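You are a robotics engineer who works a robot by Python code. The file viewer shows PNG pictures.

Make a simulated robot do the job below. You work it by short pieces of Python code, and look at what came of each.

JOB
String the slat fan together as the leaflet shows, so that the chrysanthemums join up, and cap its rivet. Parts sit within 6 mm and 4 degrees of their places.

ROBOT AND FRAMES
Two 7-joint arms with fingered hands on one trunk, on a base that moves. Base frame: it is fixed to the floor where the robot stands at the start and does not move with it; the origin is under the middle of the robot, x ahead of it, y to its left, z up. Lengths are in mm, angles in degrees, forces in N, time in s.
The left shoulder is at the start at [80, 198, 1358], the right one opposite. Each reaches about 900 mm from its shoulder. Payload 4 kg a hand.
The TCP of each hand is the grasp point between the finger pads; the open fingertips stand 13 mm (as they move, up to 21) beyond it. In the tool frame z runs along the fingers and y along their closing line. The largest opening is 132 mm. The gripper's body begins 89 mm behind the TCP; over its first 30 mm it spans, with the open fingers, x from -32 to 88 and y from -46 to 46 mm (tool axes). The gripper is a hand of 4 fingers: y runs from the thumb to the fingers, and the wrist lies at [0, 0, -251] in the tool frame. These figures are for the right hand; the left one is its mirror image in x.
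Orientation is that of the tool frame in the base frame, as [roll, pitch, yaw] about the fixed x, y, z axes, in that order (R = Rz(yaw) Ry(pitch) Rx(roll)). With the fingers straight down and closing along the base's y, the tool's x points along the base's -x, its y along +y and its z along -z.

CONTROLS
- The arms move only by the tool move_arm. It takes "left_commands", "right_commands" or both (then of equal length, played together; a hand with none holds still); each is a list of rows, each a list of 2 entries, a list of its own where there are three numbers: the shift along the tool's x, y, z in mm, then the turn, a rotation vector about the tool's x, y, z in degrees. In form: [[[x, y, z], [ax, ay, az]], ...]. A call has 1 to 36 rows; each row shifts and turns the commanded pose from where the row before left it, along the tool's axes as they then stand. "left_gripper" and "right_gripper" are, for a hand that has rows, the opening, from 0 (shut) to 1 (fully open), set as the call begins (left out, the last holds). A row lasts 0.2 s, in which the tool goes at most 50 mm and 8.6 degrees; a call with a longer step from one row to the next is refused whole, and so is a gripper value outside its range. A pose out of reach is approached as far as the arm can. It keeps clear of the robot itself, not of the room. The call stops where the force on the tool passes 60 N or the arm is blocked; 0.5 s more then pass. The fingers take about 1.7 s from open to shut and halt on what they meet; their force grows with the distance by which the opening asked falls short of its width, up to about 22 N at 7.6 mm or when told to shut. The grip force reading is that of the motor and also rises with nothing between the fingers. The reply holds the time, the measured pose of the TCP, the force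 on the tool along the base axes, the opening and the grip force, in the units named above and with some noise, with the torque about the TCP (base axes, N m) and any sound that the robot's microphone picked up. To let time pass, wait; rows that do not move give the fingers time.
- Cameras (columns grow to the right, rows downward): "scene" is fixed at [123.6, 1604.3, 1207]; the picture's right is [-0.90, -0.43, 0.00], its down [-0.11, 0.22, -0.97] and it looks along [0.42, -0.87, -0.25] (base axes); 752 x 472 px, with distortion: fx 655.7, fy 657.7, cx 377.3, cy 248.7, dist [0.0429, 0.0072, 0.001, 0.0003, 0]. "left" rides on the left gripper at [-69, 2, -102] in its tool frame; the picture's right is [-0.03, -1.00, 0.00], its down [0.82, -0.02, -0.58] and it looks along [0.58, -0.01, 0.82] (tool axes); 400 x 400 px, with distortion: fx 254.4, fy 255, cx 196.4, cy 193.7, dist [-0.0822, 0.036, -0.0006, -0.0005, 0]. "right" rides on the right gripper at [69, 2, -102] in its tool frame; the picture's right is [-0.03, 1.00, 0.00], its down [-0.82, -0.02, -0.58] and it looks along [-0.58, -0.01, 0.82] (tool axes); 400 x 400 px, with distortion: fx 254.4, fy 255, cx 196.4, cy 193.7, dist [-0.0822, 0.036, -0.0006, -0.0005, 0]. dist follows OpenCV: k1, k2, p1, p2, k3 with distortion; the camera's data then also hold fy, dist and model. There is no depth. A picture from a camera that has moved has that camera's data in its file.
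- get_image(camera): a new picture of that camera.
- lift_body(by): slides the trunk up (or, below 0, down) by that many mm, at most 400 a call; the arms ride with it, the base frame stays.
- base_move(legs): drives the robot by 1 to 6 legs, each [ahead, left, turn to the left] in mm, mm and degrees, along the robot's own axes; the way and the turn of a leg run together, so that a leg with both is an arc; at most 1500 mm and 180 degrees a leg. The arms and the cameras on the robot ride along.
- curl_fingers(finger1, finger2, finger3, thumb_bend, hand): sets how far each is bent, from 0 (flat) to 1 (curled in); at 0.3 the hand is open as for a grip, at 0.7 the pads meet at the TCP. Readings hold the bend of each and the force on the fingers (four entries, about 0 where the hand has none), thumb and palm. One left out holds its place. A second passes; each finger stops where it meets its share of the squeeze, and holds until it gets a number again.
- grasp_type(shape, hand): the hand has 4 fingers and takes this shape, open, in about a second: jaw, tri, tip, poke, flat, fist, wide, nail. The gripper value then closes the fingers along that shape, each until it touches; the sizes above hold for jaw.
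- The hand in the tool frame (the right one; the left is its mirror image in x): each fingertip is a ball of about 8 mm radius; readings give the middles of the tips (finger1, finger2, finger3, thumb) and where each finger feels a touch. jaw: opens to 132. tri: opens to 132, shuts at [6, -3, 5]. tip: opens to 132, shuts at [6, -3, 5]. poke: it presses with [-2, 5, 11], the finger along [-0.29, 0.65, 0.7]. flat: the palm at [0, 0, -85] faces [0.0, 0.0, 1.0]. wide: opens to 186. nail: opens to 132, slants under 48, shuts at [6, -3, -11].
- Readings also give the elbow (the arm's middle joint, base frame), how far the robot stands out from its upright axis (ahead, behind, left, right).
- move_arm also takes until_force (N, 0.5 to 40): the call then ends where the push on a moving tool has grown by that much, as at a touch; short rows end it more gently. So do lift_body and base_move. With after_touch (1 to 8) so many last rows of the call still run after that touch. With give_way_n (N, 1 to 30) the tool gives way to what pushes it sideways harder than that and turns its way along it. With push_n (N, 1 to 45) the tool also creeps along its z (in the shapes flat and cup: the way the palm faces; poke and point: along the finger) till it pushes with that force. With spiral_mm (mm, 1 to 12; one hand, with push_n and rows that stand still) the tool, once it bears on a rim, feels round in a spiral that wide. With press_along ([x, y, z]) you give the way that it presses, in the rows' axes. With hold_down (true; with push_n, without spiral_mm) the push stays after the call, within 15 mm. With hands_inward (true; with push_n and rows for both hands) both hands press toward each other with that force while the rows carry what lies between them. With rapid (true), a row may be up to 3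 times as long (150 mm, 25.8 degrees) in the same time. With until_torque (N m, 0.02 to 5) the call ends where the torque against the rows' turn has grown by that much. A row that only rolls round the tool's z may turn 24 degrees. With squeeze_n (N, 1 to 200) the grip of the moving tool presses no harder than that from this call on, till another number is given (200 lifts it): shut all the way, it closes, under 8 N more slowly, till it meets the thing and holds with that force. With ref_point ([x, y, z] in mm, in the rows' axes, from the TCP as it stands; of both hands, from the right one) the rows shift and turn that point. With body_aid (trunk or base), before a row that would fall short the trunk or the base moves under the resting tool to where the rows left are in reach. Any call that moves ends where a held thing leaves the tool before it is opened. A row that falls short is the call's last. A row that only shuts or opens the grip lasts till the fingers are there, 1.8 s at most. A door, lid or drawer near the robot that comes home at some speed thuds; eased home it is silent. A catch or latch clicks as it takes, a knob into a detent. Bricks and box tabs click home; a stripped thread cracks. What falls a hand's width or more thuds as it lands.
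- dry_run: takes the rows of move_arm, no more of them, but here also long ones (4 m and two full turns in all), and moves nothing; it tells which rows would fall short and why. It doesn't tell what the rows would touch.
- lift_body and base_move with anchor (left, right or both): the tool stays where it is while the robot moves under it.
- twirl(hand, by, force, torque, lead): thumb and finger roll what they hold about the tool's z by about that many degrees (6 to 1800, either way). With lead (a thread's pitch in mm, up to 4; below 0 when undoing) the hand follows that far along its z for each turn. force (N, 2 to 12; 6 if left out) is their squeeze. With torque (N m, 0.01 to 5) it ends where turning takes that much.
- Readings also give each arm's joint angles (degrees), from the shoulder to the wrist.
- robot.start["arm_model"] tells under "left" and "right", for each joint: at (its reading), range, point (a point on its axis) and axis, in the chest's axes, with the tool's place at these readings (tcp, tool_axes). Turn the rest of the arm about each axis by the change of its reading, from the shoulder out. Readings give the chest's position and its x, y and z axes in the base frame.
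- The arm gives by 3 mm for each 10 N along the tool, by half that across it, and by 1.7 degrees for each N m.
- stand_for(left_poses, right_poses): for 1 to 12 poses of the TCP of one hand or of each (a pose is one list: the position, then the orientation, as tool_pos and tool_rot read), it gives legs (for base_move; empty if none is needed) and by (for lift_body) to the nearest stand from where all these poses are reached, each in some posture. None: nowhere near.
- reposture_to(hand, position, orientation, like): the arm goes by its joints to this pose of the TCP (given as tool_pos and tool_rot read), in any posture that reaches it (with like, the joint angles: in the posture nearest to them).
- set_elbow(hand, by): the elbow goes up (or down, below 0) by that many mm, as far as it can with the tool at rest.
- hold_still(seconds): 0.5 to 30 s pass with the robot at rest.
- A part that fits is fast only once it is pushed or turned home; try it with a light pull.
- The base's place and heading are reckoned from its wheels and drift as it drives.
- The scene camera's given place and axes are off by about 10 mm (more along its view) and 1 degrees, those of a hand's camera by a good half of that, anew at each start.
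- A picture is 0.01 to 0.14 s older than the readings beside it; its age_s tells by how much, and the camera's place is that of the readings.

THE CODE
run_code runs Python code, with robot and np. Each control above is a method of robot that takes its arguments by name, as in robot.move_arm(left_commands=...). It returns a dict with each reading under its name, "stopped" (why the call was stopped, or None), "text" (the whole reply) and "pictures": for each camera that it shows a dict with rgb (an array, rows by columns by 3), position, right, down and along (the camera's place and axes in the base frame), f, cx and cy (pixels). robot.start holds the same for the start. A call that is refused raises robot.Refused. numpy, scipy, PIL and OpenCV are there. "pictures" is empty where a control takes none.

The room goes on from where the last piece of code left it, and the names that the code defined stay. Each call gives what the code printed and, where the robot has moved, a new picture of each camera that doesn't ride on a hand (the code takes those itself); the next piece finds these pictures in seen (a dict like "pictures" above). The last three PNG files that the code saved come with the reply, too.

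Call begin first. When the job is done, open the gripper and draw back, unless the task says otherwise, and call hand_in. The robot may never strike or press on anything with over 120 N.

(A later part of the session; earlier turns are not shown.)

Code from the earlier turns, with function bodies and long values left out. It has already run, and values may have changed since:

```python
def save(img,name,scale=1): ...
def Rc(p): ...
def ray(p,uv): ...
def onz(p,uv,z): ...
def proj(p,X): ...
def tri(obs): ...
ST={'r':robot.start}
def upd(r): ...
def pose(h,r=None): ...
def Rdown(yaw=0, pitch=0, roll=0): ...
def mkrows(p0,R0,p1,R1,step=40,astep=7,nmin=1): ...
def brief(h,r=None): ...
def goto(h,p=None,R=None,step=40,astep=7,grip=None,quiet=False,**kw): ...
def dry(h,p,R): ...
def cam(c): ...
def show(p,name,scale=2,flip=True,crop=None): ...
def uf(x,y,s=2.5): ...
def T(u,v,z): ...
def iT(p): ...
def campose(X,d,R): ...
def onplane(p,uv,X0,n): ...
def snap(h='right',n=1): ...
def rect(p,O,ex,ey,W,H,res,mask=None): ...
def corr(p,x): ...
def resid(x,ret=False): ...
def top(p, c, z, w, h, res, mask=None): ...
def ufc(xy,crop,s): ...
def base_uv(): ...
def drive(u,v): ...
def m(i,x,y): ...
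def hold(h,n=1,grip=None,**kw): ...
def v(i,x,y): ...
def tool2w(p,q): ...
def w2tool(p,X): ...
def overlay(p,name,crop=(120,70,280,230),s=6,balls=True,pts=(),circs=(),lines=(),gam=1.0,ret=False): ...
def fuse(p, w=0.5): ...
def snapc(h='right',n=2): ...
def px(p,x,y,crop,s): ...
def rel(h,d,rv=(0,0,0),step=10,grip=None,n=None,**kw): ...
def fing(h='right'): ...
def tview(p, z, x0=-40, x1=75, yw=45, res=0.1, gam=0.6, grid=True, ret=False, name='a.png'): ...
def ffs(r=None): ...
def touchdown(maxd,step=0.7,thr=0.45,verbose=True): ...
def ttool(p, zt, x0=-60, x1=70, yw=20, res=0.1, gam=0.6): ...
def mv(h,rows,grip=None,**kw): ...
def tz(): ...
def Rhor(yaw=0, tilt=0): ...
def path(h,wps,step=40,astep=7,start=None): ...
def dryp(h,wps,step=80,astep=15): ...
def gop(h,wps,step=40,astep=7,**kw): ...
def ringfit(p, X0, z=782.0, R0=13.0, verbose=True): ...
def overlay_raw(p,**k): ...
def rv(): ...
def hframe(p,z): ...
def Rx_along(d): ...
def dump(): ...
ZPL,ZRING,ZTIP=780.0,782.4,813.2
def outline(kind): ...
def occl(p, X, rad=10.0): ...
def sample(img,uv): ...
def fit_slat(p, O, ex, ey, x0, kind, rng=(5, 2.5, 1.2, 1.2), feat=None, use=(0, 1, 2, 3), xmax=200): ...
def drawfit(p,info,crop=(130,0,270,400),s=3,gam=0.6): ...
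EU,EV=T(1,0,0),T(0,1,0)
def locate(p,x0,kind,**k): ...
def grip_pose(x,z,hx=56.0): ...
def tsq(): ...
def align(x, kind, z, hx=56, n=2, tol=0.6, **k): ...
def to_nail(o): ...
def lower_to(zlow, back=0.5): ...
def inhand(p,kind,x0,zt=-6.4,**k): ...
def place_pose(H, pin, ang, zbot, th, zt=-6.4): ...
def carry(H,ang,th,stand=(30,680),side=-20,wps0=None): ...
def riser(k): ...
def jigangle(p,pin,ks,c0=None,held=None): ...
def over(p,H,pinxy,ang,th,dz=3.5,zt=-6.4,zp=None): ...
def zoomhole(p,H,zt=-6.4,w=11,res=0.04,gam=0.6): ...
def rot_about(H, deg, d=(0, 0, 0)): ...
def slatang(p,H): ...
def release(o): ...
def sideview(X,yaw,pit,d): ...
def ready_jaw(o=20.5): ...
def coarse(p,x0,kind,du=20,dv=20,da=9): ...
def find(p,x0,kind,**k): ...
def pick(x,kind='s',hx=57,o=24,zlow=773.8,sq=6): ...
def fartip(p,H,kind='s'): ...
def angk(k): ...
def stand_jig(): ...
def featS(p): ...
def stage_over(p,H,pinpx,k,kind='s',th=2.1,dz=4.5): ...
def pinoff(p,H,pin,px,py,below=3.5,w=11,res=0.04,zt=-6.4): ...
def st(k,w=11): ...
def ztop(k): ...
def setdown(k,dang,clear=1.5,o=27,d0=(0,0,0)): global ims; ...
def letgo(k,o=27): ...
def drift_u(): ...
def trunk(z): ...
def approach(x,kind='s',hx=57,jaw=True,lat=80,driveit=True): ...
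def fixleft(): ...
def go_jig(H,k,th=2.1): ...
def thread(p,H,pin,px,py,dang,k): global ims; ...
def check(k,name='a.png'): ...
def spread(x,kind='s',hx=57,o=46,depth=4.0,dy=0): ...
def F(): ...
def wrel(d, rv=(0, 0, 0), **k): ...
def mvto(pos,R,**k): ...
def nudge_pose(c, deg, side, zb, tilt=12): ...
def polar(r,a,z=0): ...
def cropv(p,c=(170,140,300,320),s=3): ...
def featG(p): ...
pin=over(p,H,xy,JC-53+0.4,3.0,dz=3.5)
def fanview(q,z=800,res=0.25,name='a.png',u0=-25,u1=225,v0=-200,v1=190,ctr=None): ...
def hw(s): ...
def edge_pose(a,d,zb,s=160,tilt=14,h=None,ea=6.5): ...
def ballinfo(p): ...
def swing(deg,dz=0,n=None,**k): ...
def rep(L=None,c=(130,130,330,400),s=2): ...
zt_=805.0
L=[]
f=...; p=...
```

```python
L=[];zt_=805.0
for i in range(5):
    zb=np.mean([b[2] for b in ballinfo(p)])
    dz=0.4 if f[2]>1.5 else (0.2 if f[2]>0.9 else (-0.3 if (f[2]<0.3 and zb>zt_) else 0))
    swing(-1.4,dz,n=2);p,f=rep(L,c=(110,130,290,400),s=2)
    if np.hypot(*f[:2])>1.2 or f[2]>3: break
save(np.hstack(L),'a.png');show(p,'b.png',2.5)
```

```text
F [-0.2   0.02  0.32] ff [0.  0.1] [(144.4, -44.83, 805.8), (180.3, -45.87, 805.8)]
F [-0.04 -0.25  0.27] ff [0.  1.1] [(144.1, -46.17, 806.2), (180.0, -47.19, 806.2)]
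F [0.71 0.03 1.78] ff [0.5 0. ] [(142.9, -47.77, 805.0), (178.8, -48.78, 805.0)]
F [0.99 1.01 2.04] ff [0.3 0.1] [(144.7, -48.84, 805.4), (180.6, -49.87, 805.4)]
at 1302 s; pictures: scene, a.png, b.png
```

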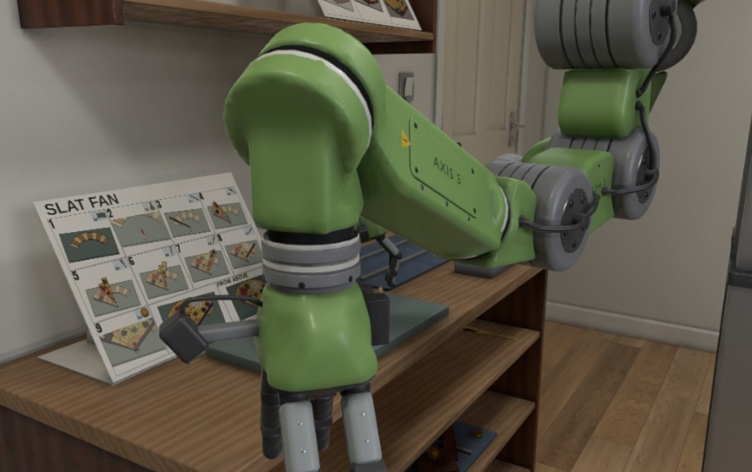

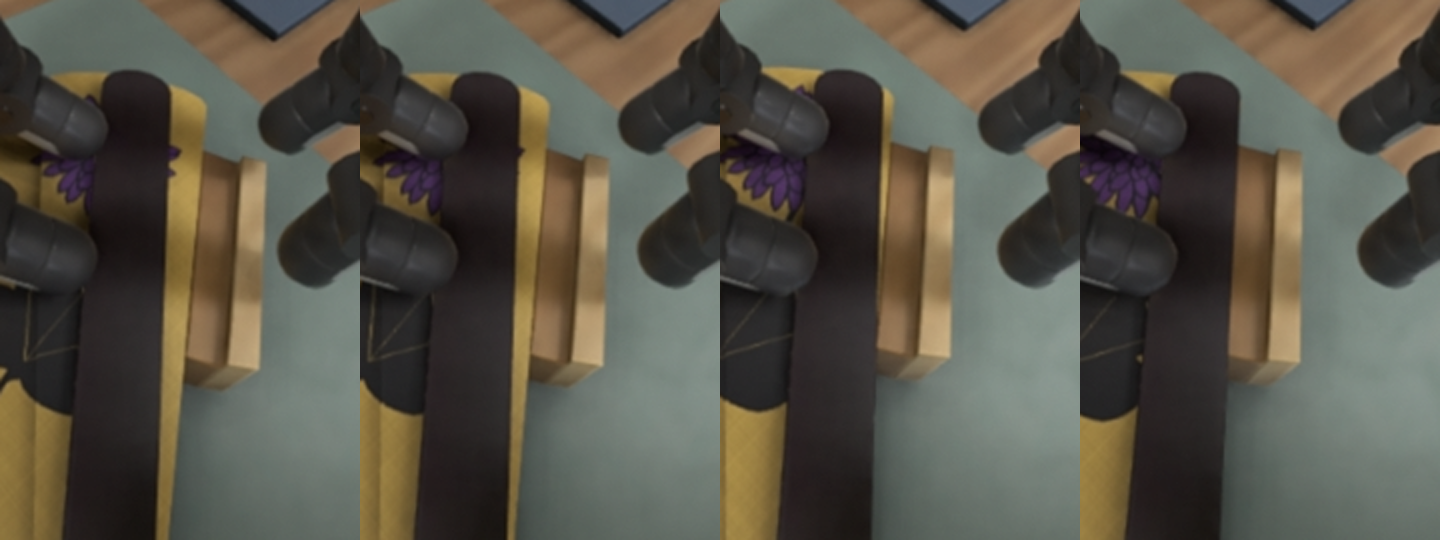

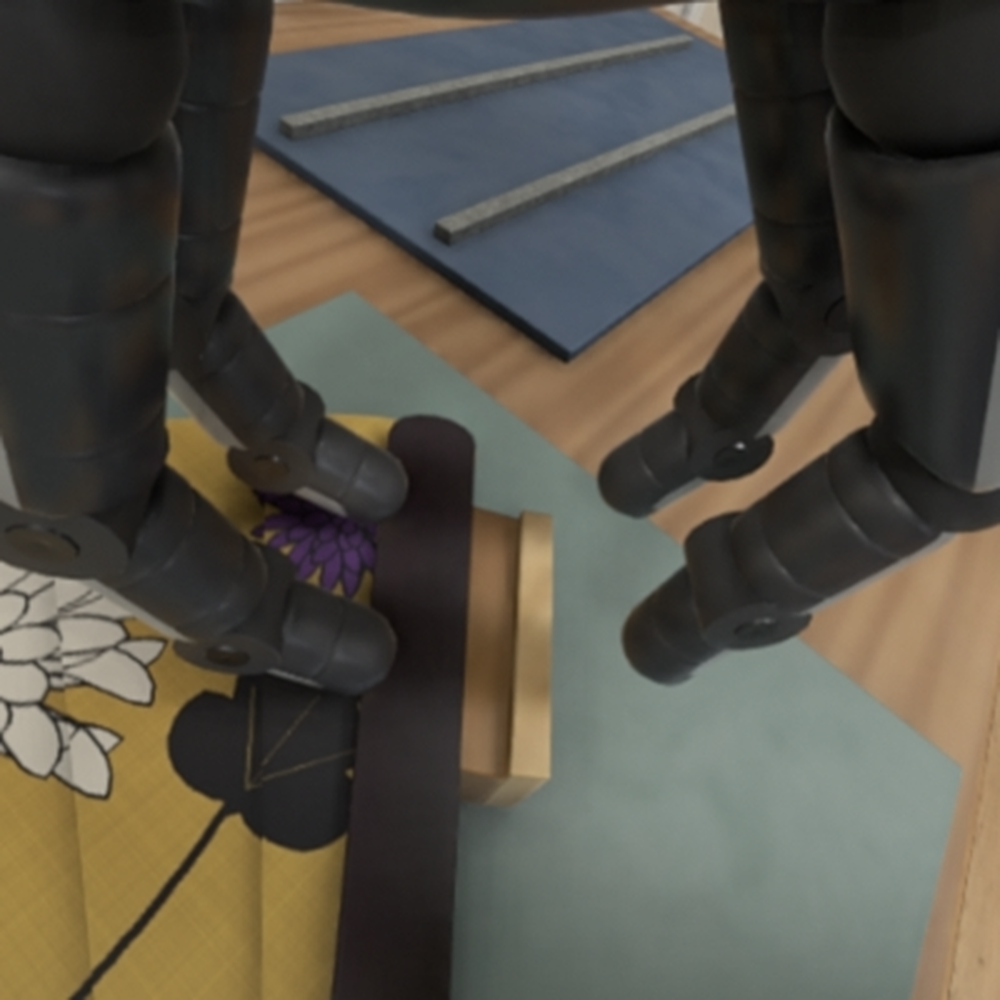

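```python
L=[]
for i in range(3):
    swing(-0.5,0.15 if f[2]>1.8 else 0,n=1);p,f=rep(L,c=(110,130,290,400),s=3)
    if np.hypot(*f[:2])>2.2 or f[2]>4: break
save(np.hstack(L),'a.png')
```

```text
F [1.7  0.42 0.98] ff [0.4 0.3] [(145.1, -49.1, 806.5), (180.9, -50.17, 806.5)]
F [2.5  1.47 1.69] ff [0. 0.] [(145.7, -49.59, 807.5), (181.6, -50.66, 807.2)]
at 1307 s; pictures: scene, a.png
```

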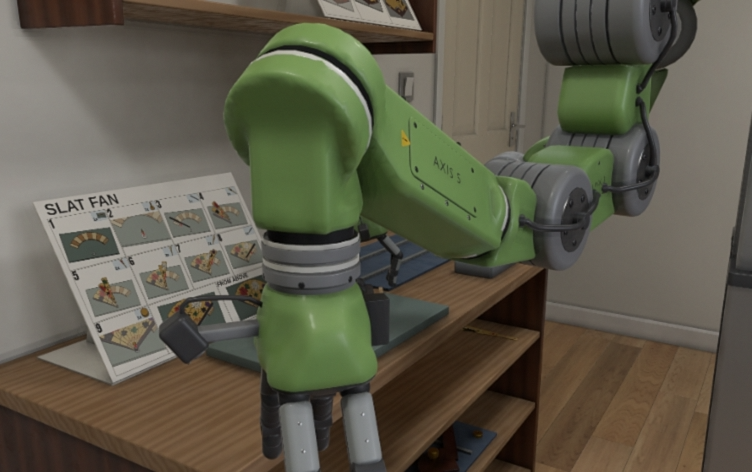

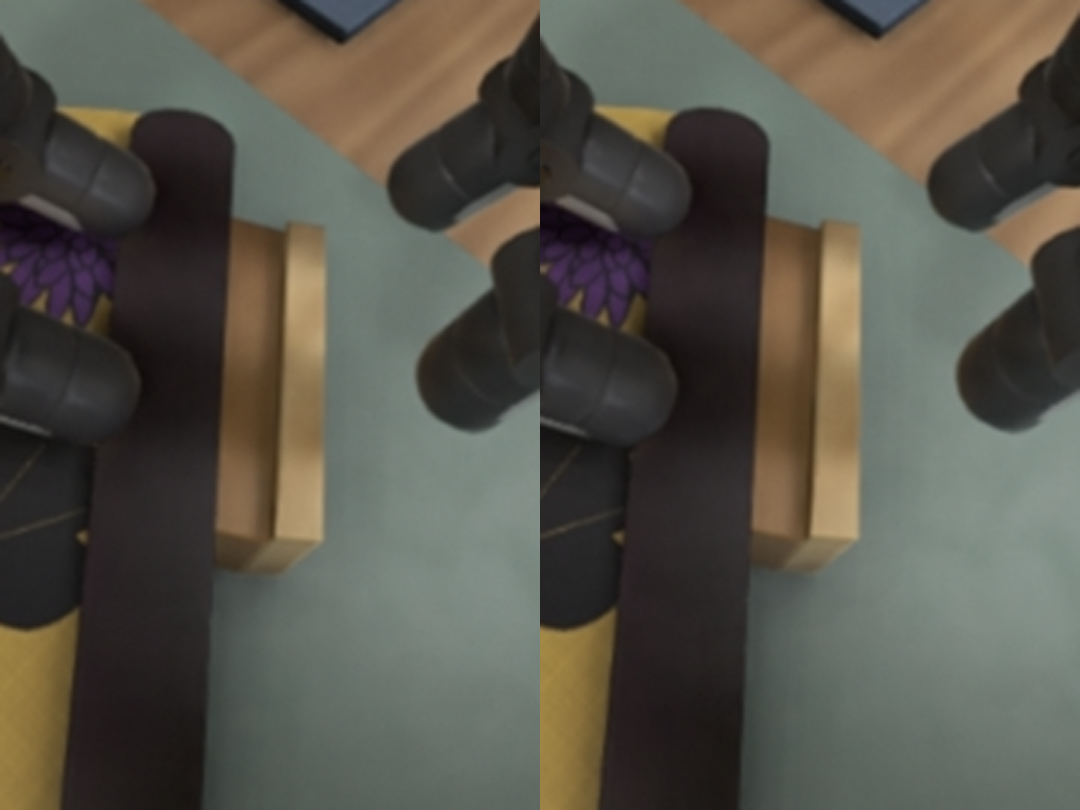

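```python
swing(1.5,0,n=3);p,f=rep();wrel((0,0,28),step=6)
xg=np.array([*iT(pin)[:2],-53.4])
pos,R=grip_pose(xg,838,hx=62);mvto(pos,R,step=15)
to_nail(23)
p=snapc(n=3)
def locg(p,x,rng=(2.5,1.5,1.2),z=806.8):
    x,info=fit_slat(p,np.array([0,0,z]),EU,EV,x,'g',rng=rng,feat=featG(p));print('guard',x,'n',info['n'],info['nh'],'rms %.2f'%info['rms'],'dw',info['dw']);return x,info
xg,info=locg(p,xg);print(iT(pin),jigangle(p,pin,[10]))
save(drawfit(p,info,crop=(40,0,360,400)),'a.png');tview(p,804,x0=-160,x1=72,yw=70,res=0.2,gam=0.8,name='c.png')
```

```text
F [ 0.18 -0.18 -0.06] ff [0. 0.] [(144.0, -48.91, 806.3), (179.9, -49.89, 806.0)]
guard [489.   659.76 -54.45] n 105 23 rms 0.21 dw [-0.56  0.87  0.13]
[486.98 657.79 813.2 ] [(10, 12, np.float64(-4.2), np.float64(5.9))]
at 1319 s; pictures: scene, a.png, c.png
```

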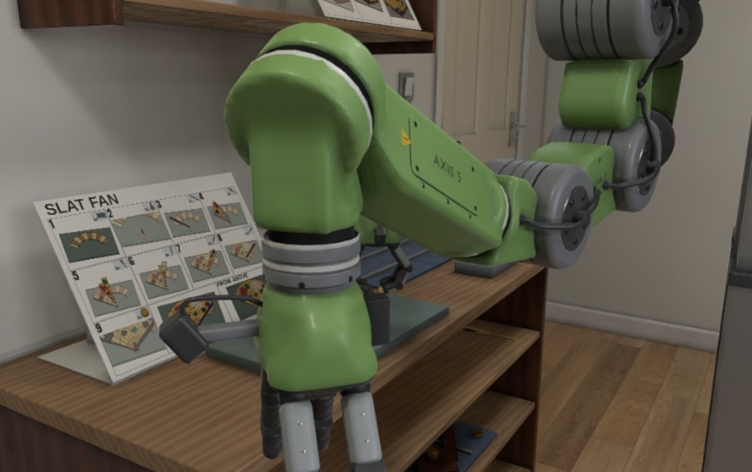

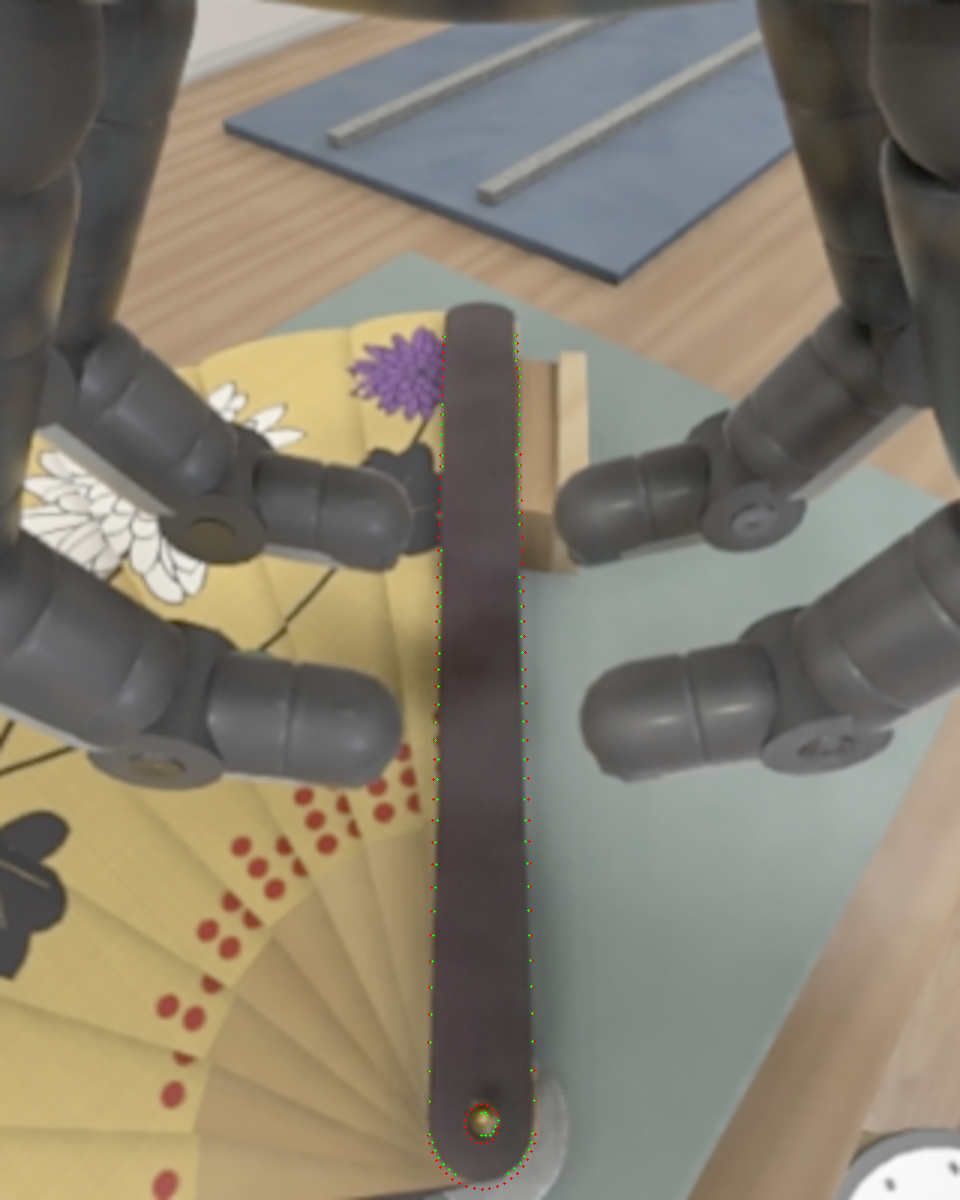

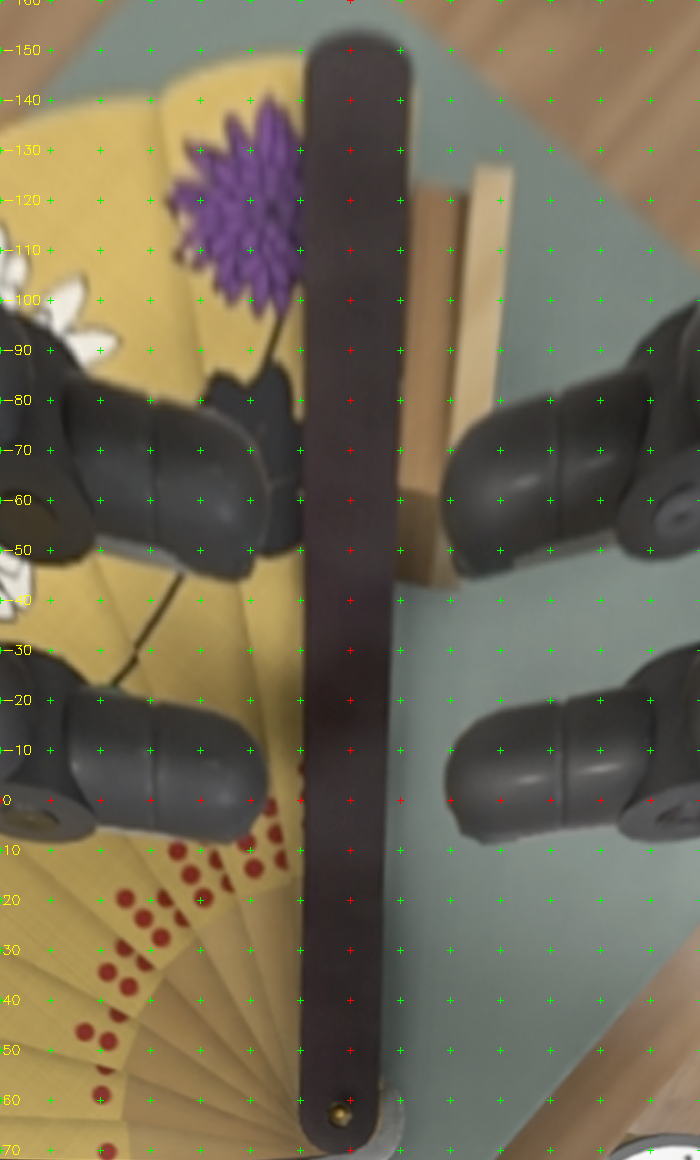

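```python
pin=np.r_[T(xg[0],xg[1],0)[:2],ZTIP]
pos,R=grip_pose(xg,812,hx=84);mvto(pos,R,step=10)
def sidefit(p,x,z=806.8):
    x2,info=fit_slat(p,np.array([0,0,z]),EU,EV,x,'g',rng=(2.5,1.5,1.2),feat=featG(p),use=(0,1))
    e=np.array([np.cos(np.radians(x2[2])),np.sin(np.radians(x2[2]))]);x2[:2]+=e*((x[:2]-x2[:2])@e)
    d=T(e[0],e[1],0);a=w2tool(p,T(x2[0],x2[1],z)+66*d);b=w2tool(p,T(x2[0],x2[1],z)+102*d)
    print('guard',x2,'n',info['n'],'in tool',a,b);return x2,info,a,b
for i in range(2):
    p=snapc(n=2);xs,info,a,b=sidefit(p,xg)
    dy=(a[1]+b[1])/2+0.6;da=np.degrees(np.arctan2(a[1]-b[1],36))
    if abs(dy)<0.6: break
    rel('right',[0,dy,0],rv=(0,0,da if abs(da)>0.6 else 0))
print(p['tp'][2],p['tR'].as_euler('xyz',degrees=True),ST['r']['right_opening'])
rel('right',[0,0,p['tp'][2]-803.2],step=2)
for i in range(8):
    f=F();z=snapc(n=1)['tp'][2];print(f,round(z,1))
    if f[2]>0.7: break
    rel('right',[0,0,0.5])
p=snapc(n=2);xs,info,a,b=sidefit(p,xg);show(p,'b.png',2.5)
```

```text
guard [489.06 659.8  -54.39] n 63 in tool [16.92 -1.06  5.82] [-19.08  -1.1    5.99]
812.7053720334322 [179.67   0.27 118.68] 22.2
[-0.38  0.03  0.16] 802.3
[-0.14  0.13 -0.18] 802.3
[-0.13  0.13  0.02] 801.8
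[-0.26  0.08 -0.01] 801.1
[-0.13 -0.08  0.03] 800.0
[ 0.38 -0.06  0.01] 800.0
[-0.05 -0.01  0.34] 800.0
[0.15 0.17 0.91] 800.2
guard [487.28 658.49 -53.52] n 28 in tool [18.43 -1.17 -6.68] [-17.57  -0.66  -6.5 ]
at 1334 s; pictures: scene, b.png
```

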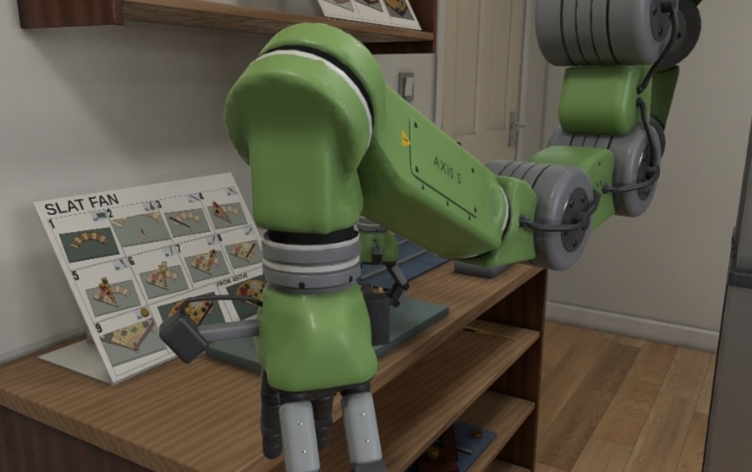

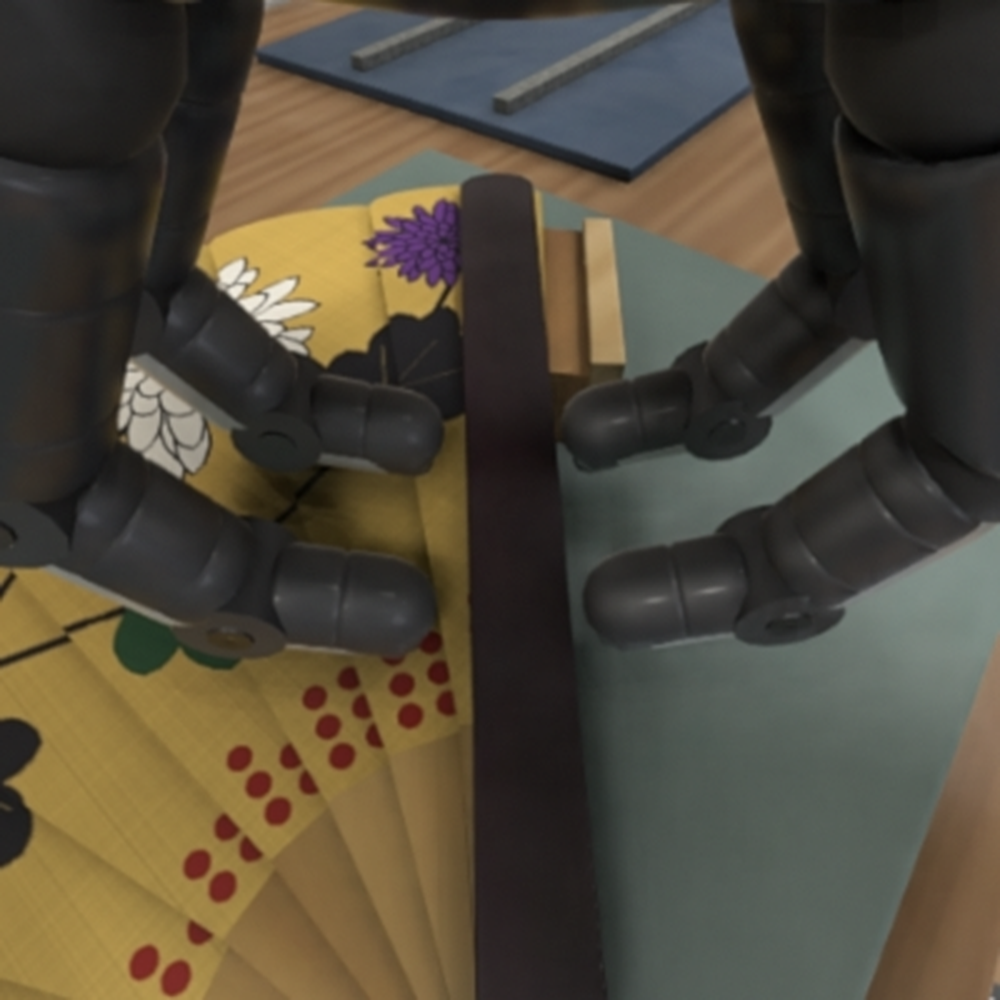

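```python
rel('right',[0,0,-2.0],step=1);rel('right',[0,-1.6,0],step=1);print(F())
p=snapc(n=2);a1=cropv(p,(130,130,290,300),4)
hold('right',1,18.5/132,squeeze_n=1.5);upd(robot.hold_still(seconds=1.0));tsq()
p=snapc(n=2);print(p['tp'][2]);save(np.hstack([a1,cropv(p,(130,130,290,300),4)]),'a.png')
```

```text
[ 0.02  0.21 -0.12]
  tp [537.34 591.29 800.7 ] ff [0.  0.  0.1 0.1 0.  0. ] open 19.7 touch None
800.8428971479304
at 1342 s; pictures: scene, a.png
```

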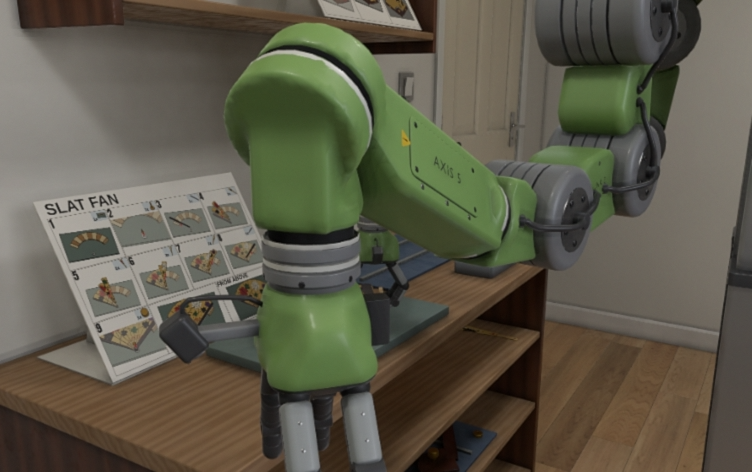

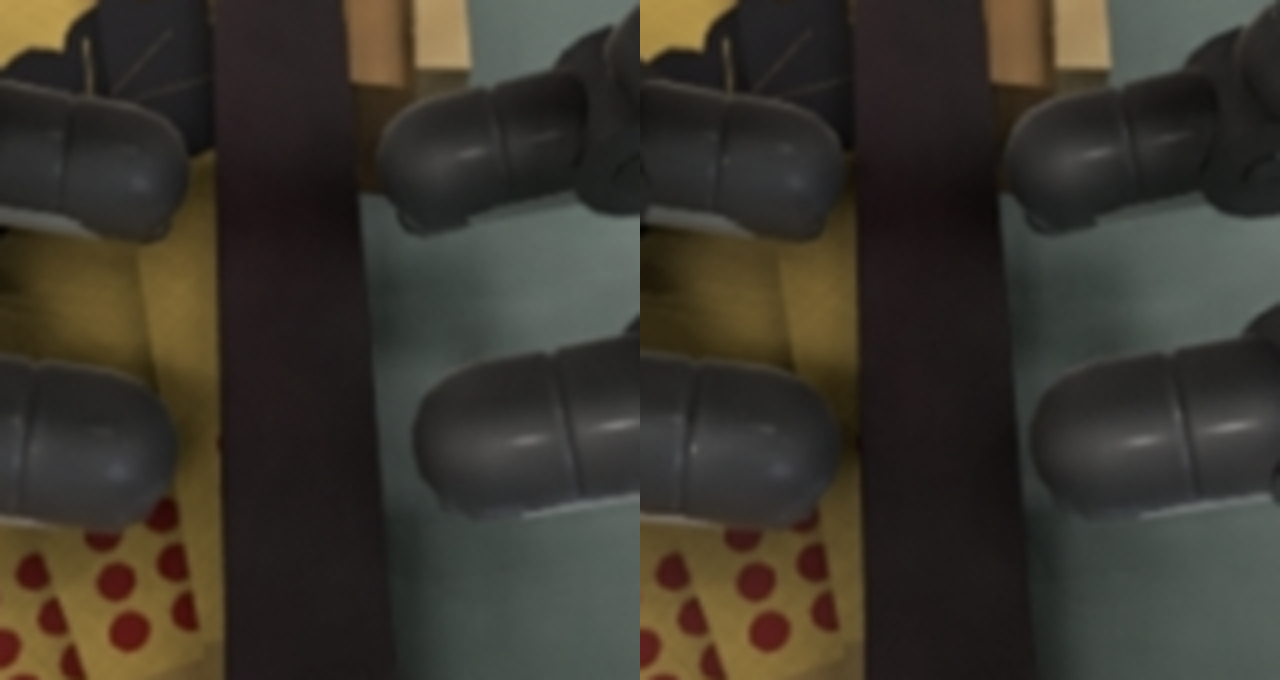

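```python
for i in range(6):
    rel('right',[0,0,0.4]);f=F();z=snapc(n=1)['tp'][2];print(f,round(z,1))
    if f[2]>0.5: break
p=snapc(n=2);a1=cropv(p,(130,50,290,300),3)
hold('right',1,11.5/132,squeeze_n=2);upd(robot.hold_still(seconds=1.0));tsq();print(F())
p=snapc(n=2);print(p['tp'][2]);save(np.hstack([a1,cropv(p,(130,50,290,300),3)]),'a.png')
```

```text
[ 0.19 -0.15  0.2 ] 800.8
[-0.04  0.07  0.13] 800.9
[-0.17  0.03  0.12] 800.9
[0.03 0.29 0.38] 798.7
[0.55 0.14 0.94] 798.5
  tp [535.07 590.91 799.1 ] ff [0.  0.  0.  0.1 0.  0. ] open 12.3 touch None
[ 0.47 -0.12  2.66]
799.2006817751517
at 1354 s; pictures: scene, a.png
```

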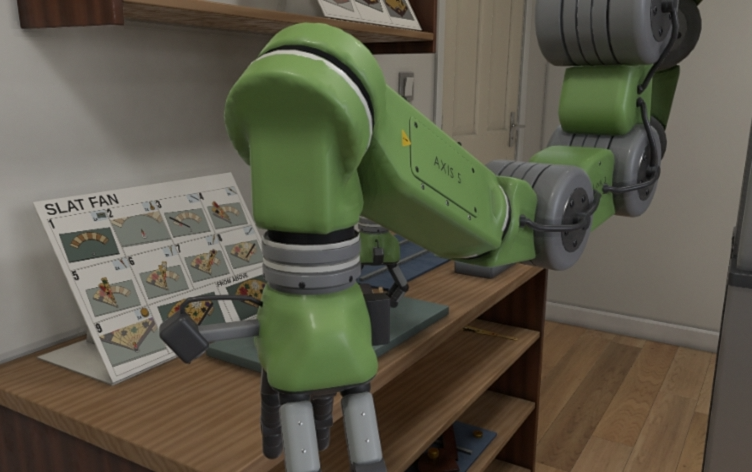

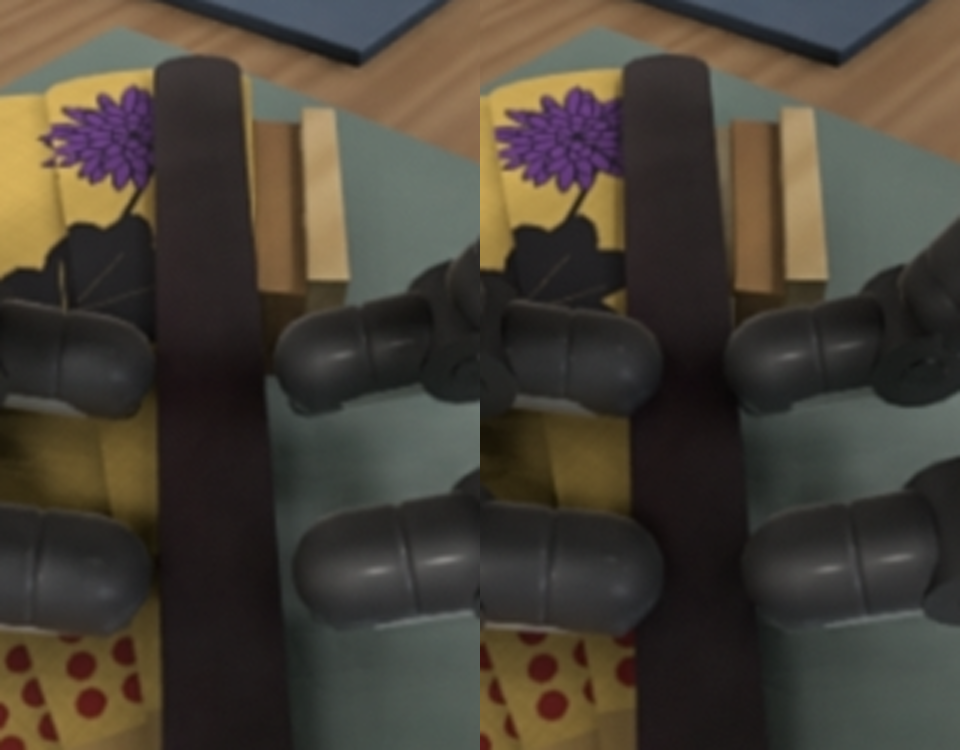

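```python
L=[cropv(p,(130,50,290,400),2.5)]
for i in range(3):
    rel('right',[0,0,-0.8]);f=F();p=snapc(n=2);print(f,round(p['tp'][2],1),ffs(),ST['r']['right_opening'],ST['r'].get('right_touch'));L.append(cropv(p,(130,50,290,400),2.5))
save((255*(np.hstack(L)/255.)**0.7).astype(np.uint8),'a.png')
```

```text
[-0.13  0.03  2.21] 799.5 [0.2 0.8 0.  0.1 0.  0. ] 10.9 [None, [-18.6, 9.1, -5.0], None, None]
[ 0.38  0.09 -0.08] 800.6 [0.  0.  0.1 0.  0.  0.1] 11.4 None
  STOP: stopped in row 1 (right hand): the held thing left the tool; the commanded pose is now the measured one
[0.33 0.01 0.17] 801.4 [0.  0.  0.  0.  0.1 0. ] 11.4 None
at 1361 s; pictures: scene, a.png
```

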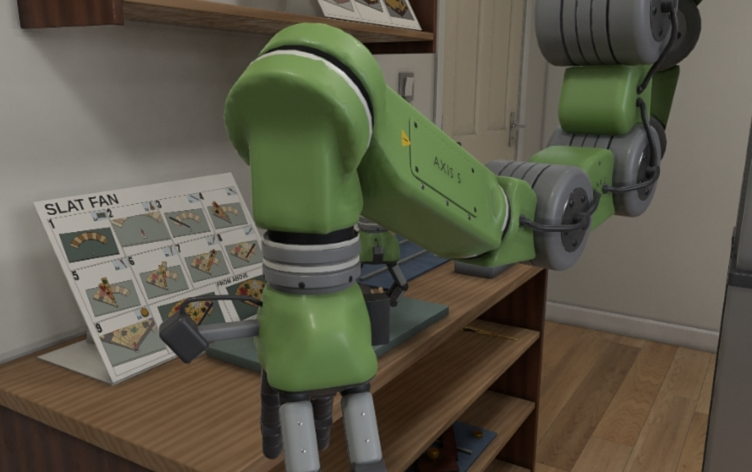

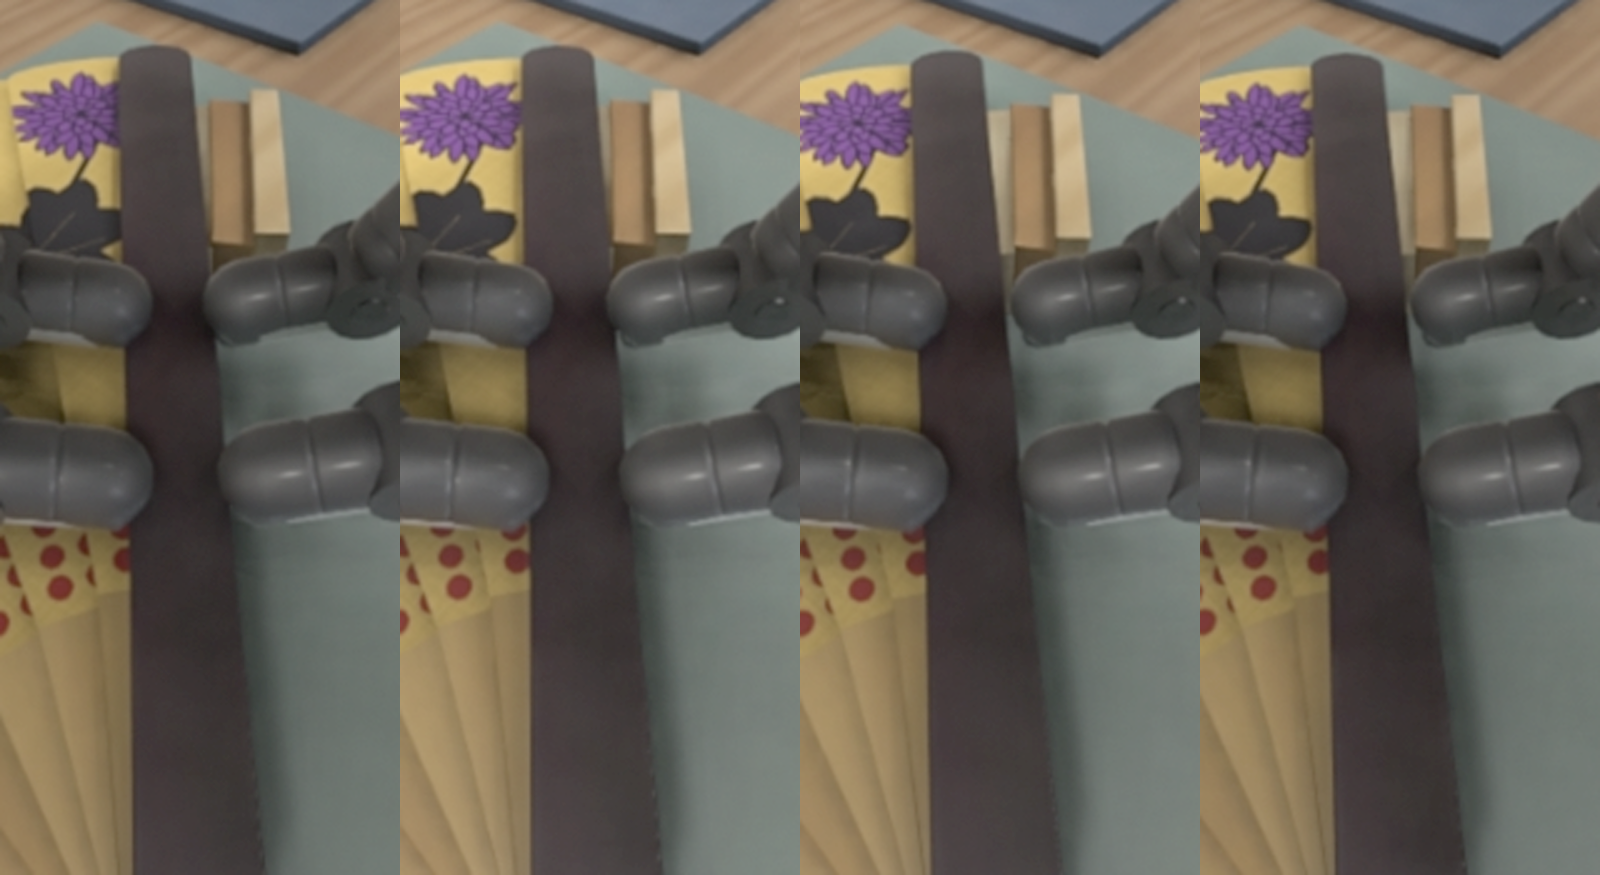

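```python
rel('right',[0,0,-6],step=2);rel('right',[0,0,-25],step=8)
ready_jaw(75)
pos,R=grip_pose([*iT(pin)[:2],-48],845,hx=62);mvto(pos,R,step=15)
p=snapc(n=4)
xg,info=locg(p,np.array([*iT(pin)[:2],-52.8]),z=805.5);print(iT(pin),jigangle(p,pin,[9,10]))
show(p,'b.png',2.5);tview(p,803,x0=-160,x1=72,yw=90,res=0.2,gam=0.8,name='c.png');print(p['tR'].as_euler('xyz',degrees=True))
```

```text
guard [487.67 657.41 -53.71] n 64 25 rms 0.07 dw [-0.22  0.18 -0.48]
[489.   659.76 813.2 ] [(9, 17, np.float64(-4.3), np.float64(0.0)), (10, 17, np.float64(-5.5), np.float64(5.6))]
[179.83  -0.06 125.01]
at 1369 s; pictures: scene, b.png, c.png
```

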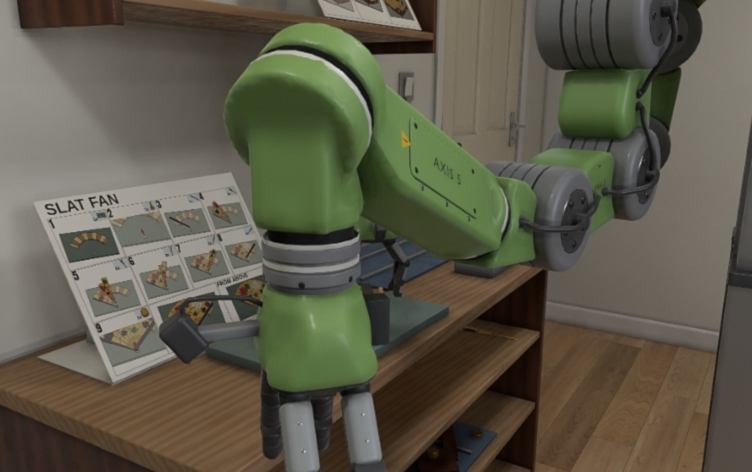

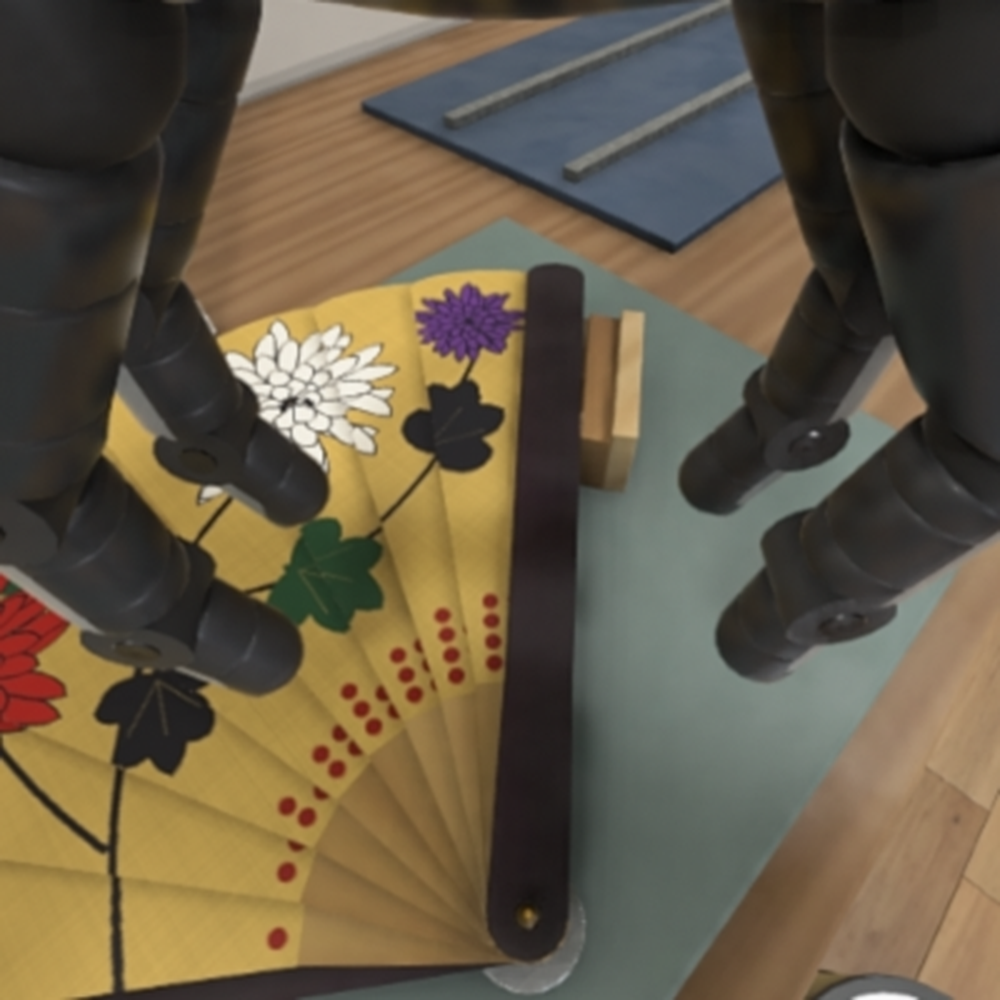

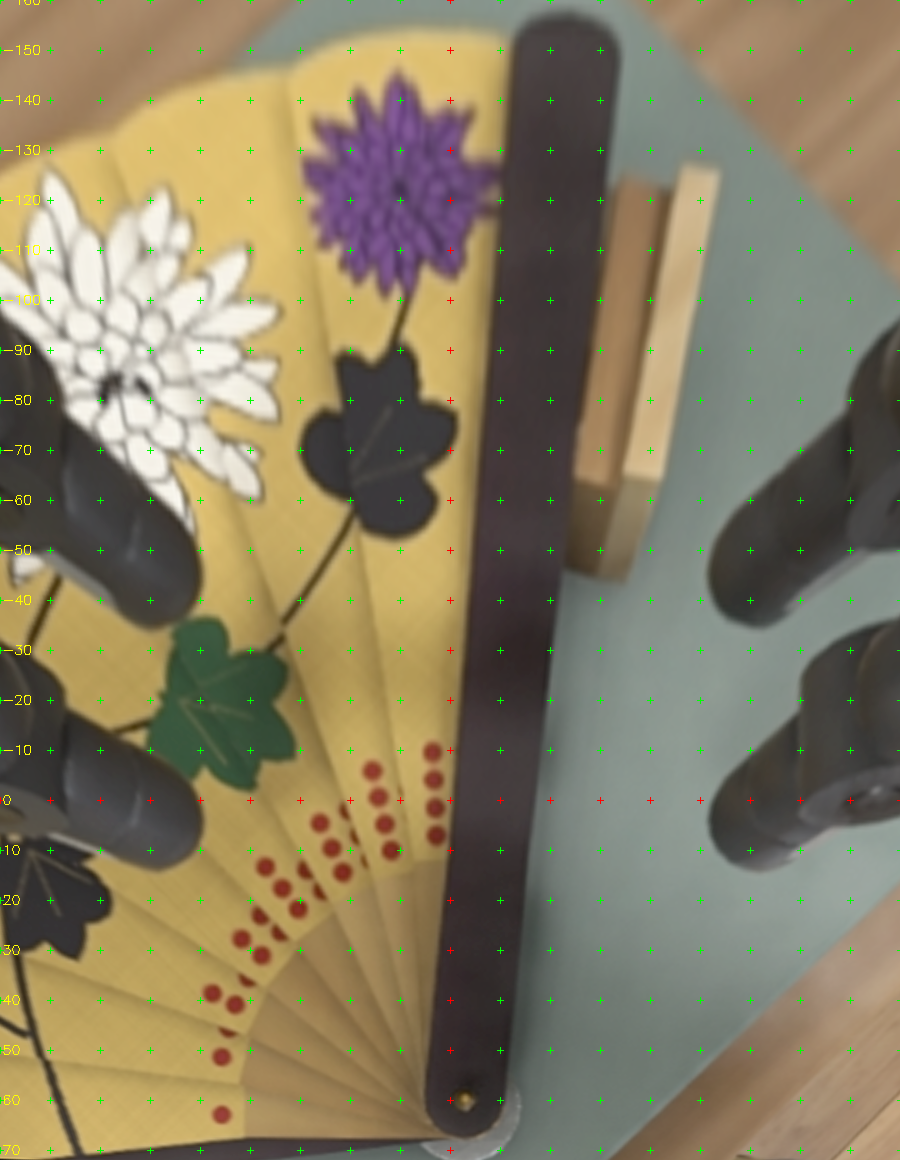

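```python
pin=np.r_[T(xg[0],xg[1],0)[:2],ZTIP];JC=-4.6
hold('right',1,40/132,squeeze_n=200);upd(robot.hold_still(seconds=1.2))
pos,R=edge_pose(-45.4,9,807)
mvto(pos+[0,0,20],R,step=20);mvto(pos,R,step=8)
p,f=rep();wrel((0,0,803.3-np.mean([b[2] for b in ballinfo(p)])),step=1.5)
for i in range(6):
    p,f=rep()
    if f[2]>0.7: break
    wrel((0,0,-0.5))
show(p,'b.png',2.5)
```

```text
F [-0.04 -0.35 -0.09] ff [0. 0.] [(143.5, -34.52, 807.1), (179.4, -35.41, 807.1)]
F [-0.11  0.07  0.16] ff [0.1 0. ] [(142.4, -34.51, 803.9), (178.3, -35.41, 803.9)]
F [-0.16 -0.39  0.14] ff [0.1 0.1] [(143.2, -34.54, 803.3), (179.1, -35.44, 803.3)]
F [-0.11  0.29  0.45] ff [0. 0.] [(143.2, -34.54, 803.3), (179.1, -35.44, 803.3)]
F [-0.09 -0.15 -0.02] ff [0.  0.2] [(143.8, -34.92, 802.9), (179.7, -35.73, 802.9)]
F [-0.18 -0.02  1.36] ff [1.  0.9] [(144.1, -34.94, 802.3), (180.0, -35.76, 802.3)]
at 1387 s; pictures: scene, b.png
```

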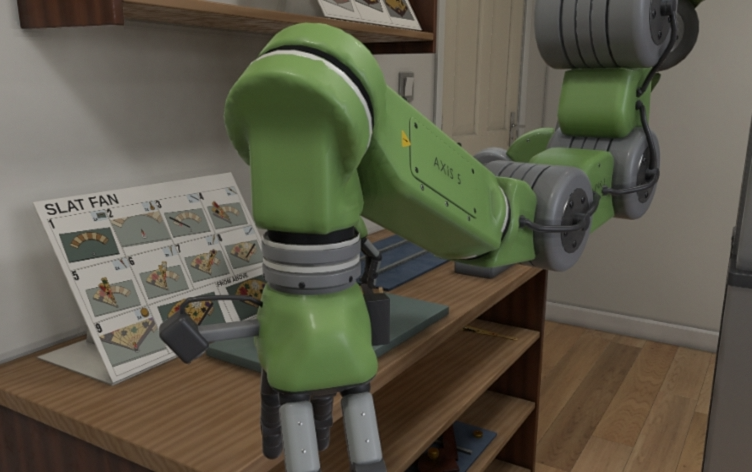

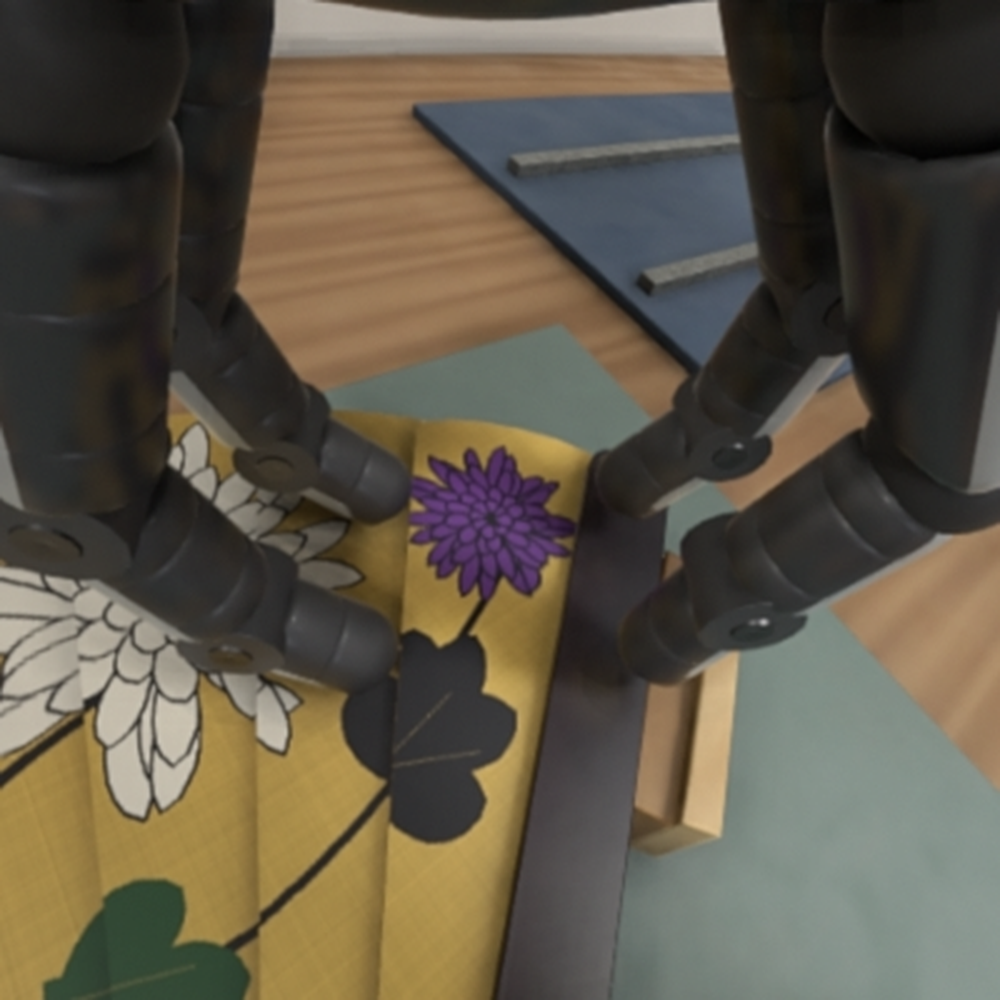

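```python
L=[]
for i in range(6):
    dz=0.3 if f[2]>2.5 else (-0.3 if f[2]<0.8 else 0)
    swing(-0.9,dz,n=2);p,f=rep(L,c=(130,150,310,400),s=1.8)
    if np.hypot(*f[:2])>1.8 or f[2]>4: break
save((255*(np.hstack(L)/255.)**0.8).astype(np.uint8),'a.png');show(p,'b.png',2.5)
```

```text
F [0.79 0.19 2.45] ff [0.5 1.5] [(142.8, -35.0, 802.5), (178.8, -35.89, 802.5)]
F [0.35 0.3  1.77] ff [1.8 0.1] [(144.1, -36.45, 802.1), (180.0, -37.31, 802.2)]
F [0.48 0.62 2.72] ff [3.3 0. ] [(143.6, -36.52, 802.1), (179.4, -37.49, 802.1)]
F [0.75 0.51 2.61] ff [0.1 2.4] [(143.1, -38.29, 803.1), (179.1, -39.08, 803.0)]
F [0.12 0.93 3.51] ff [0.1 3. ] [(144.7, -39.13, 803.7), (180.7, -39.93, 803.6)]
F [ 0.81 -0.07  2.45] ff [0.  2.7] [(144.5, -39.64, 803.4), (180.4, -40.53, 803.3)]
at 1401 s; pictures: scene, a.png, b.png
```

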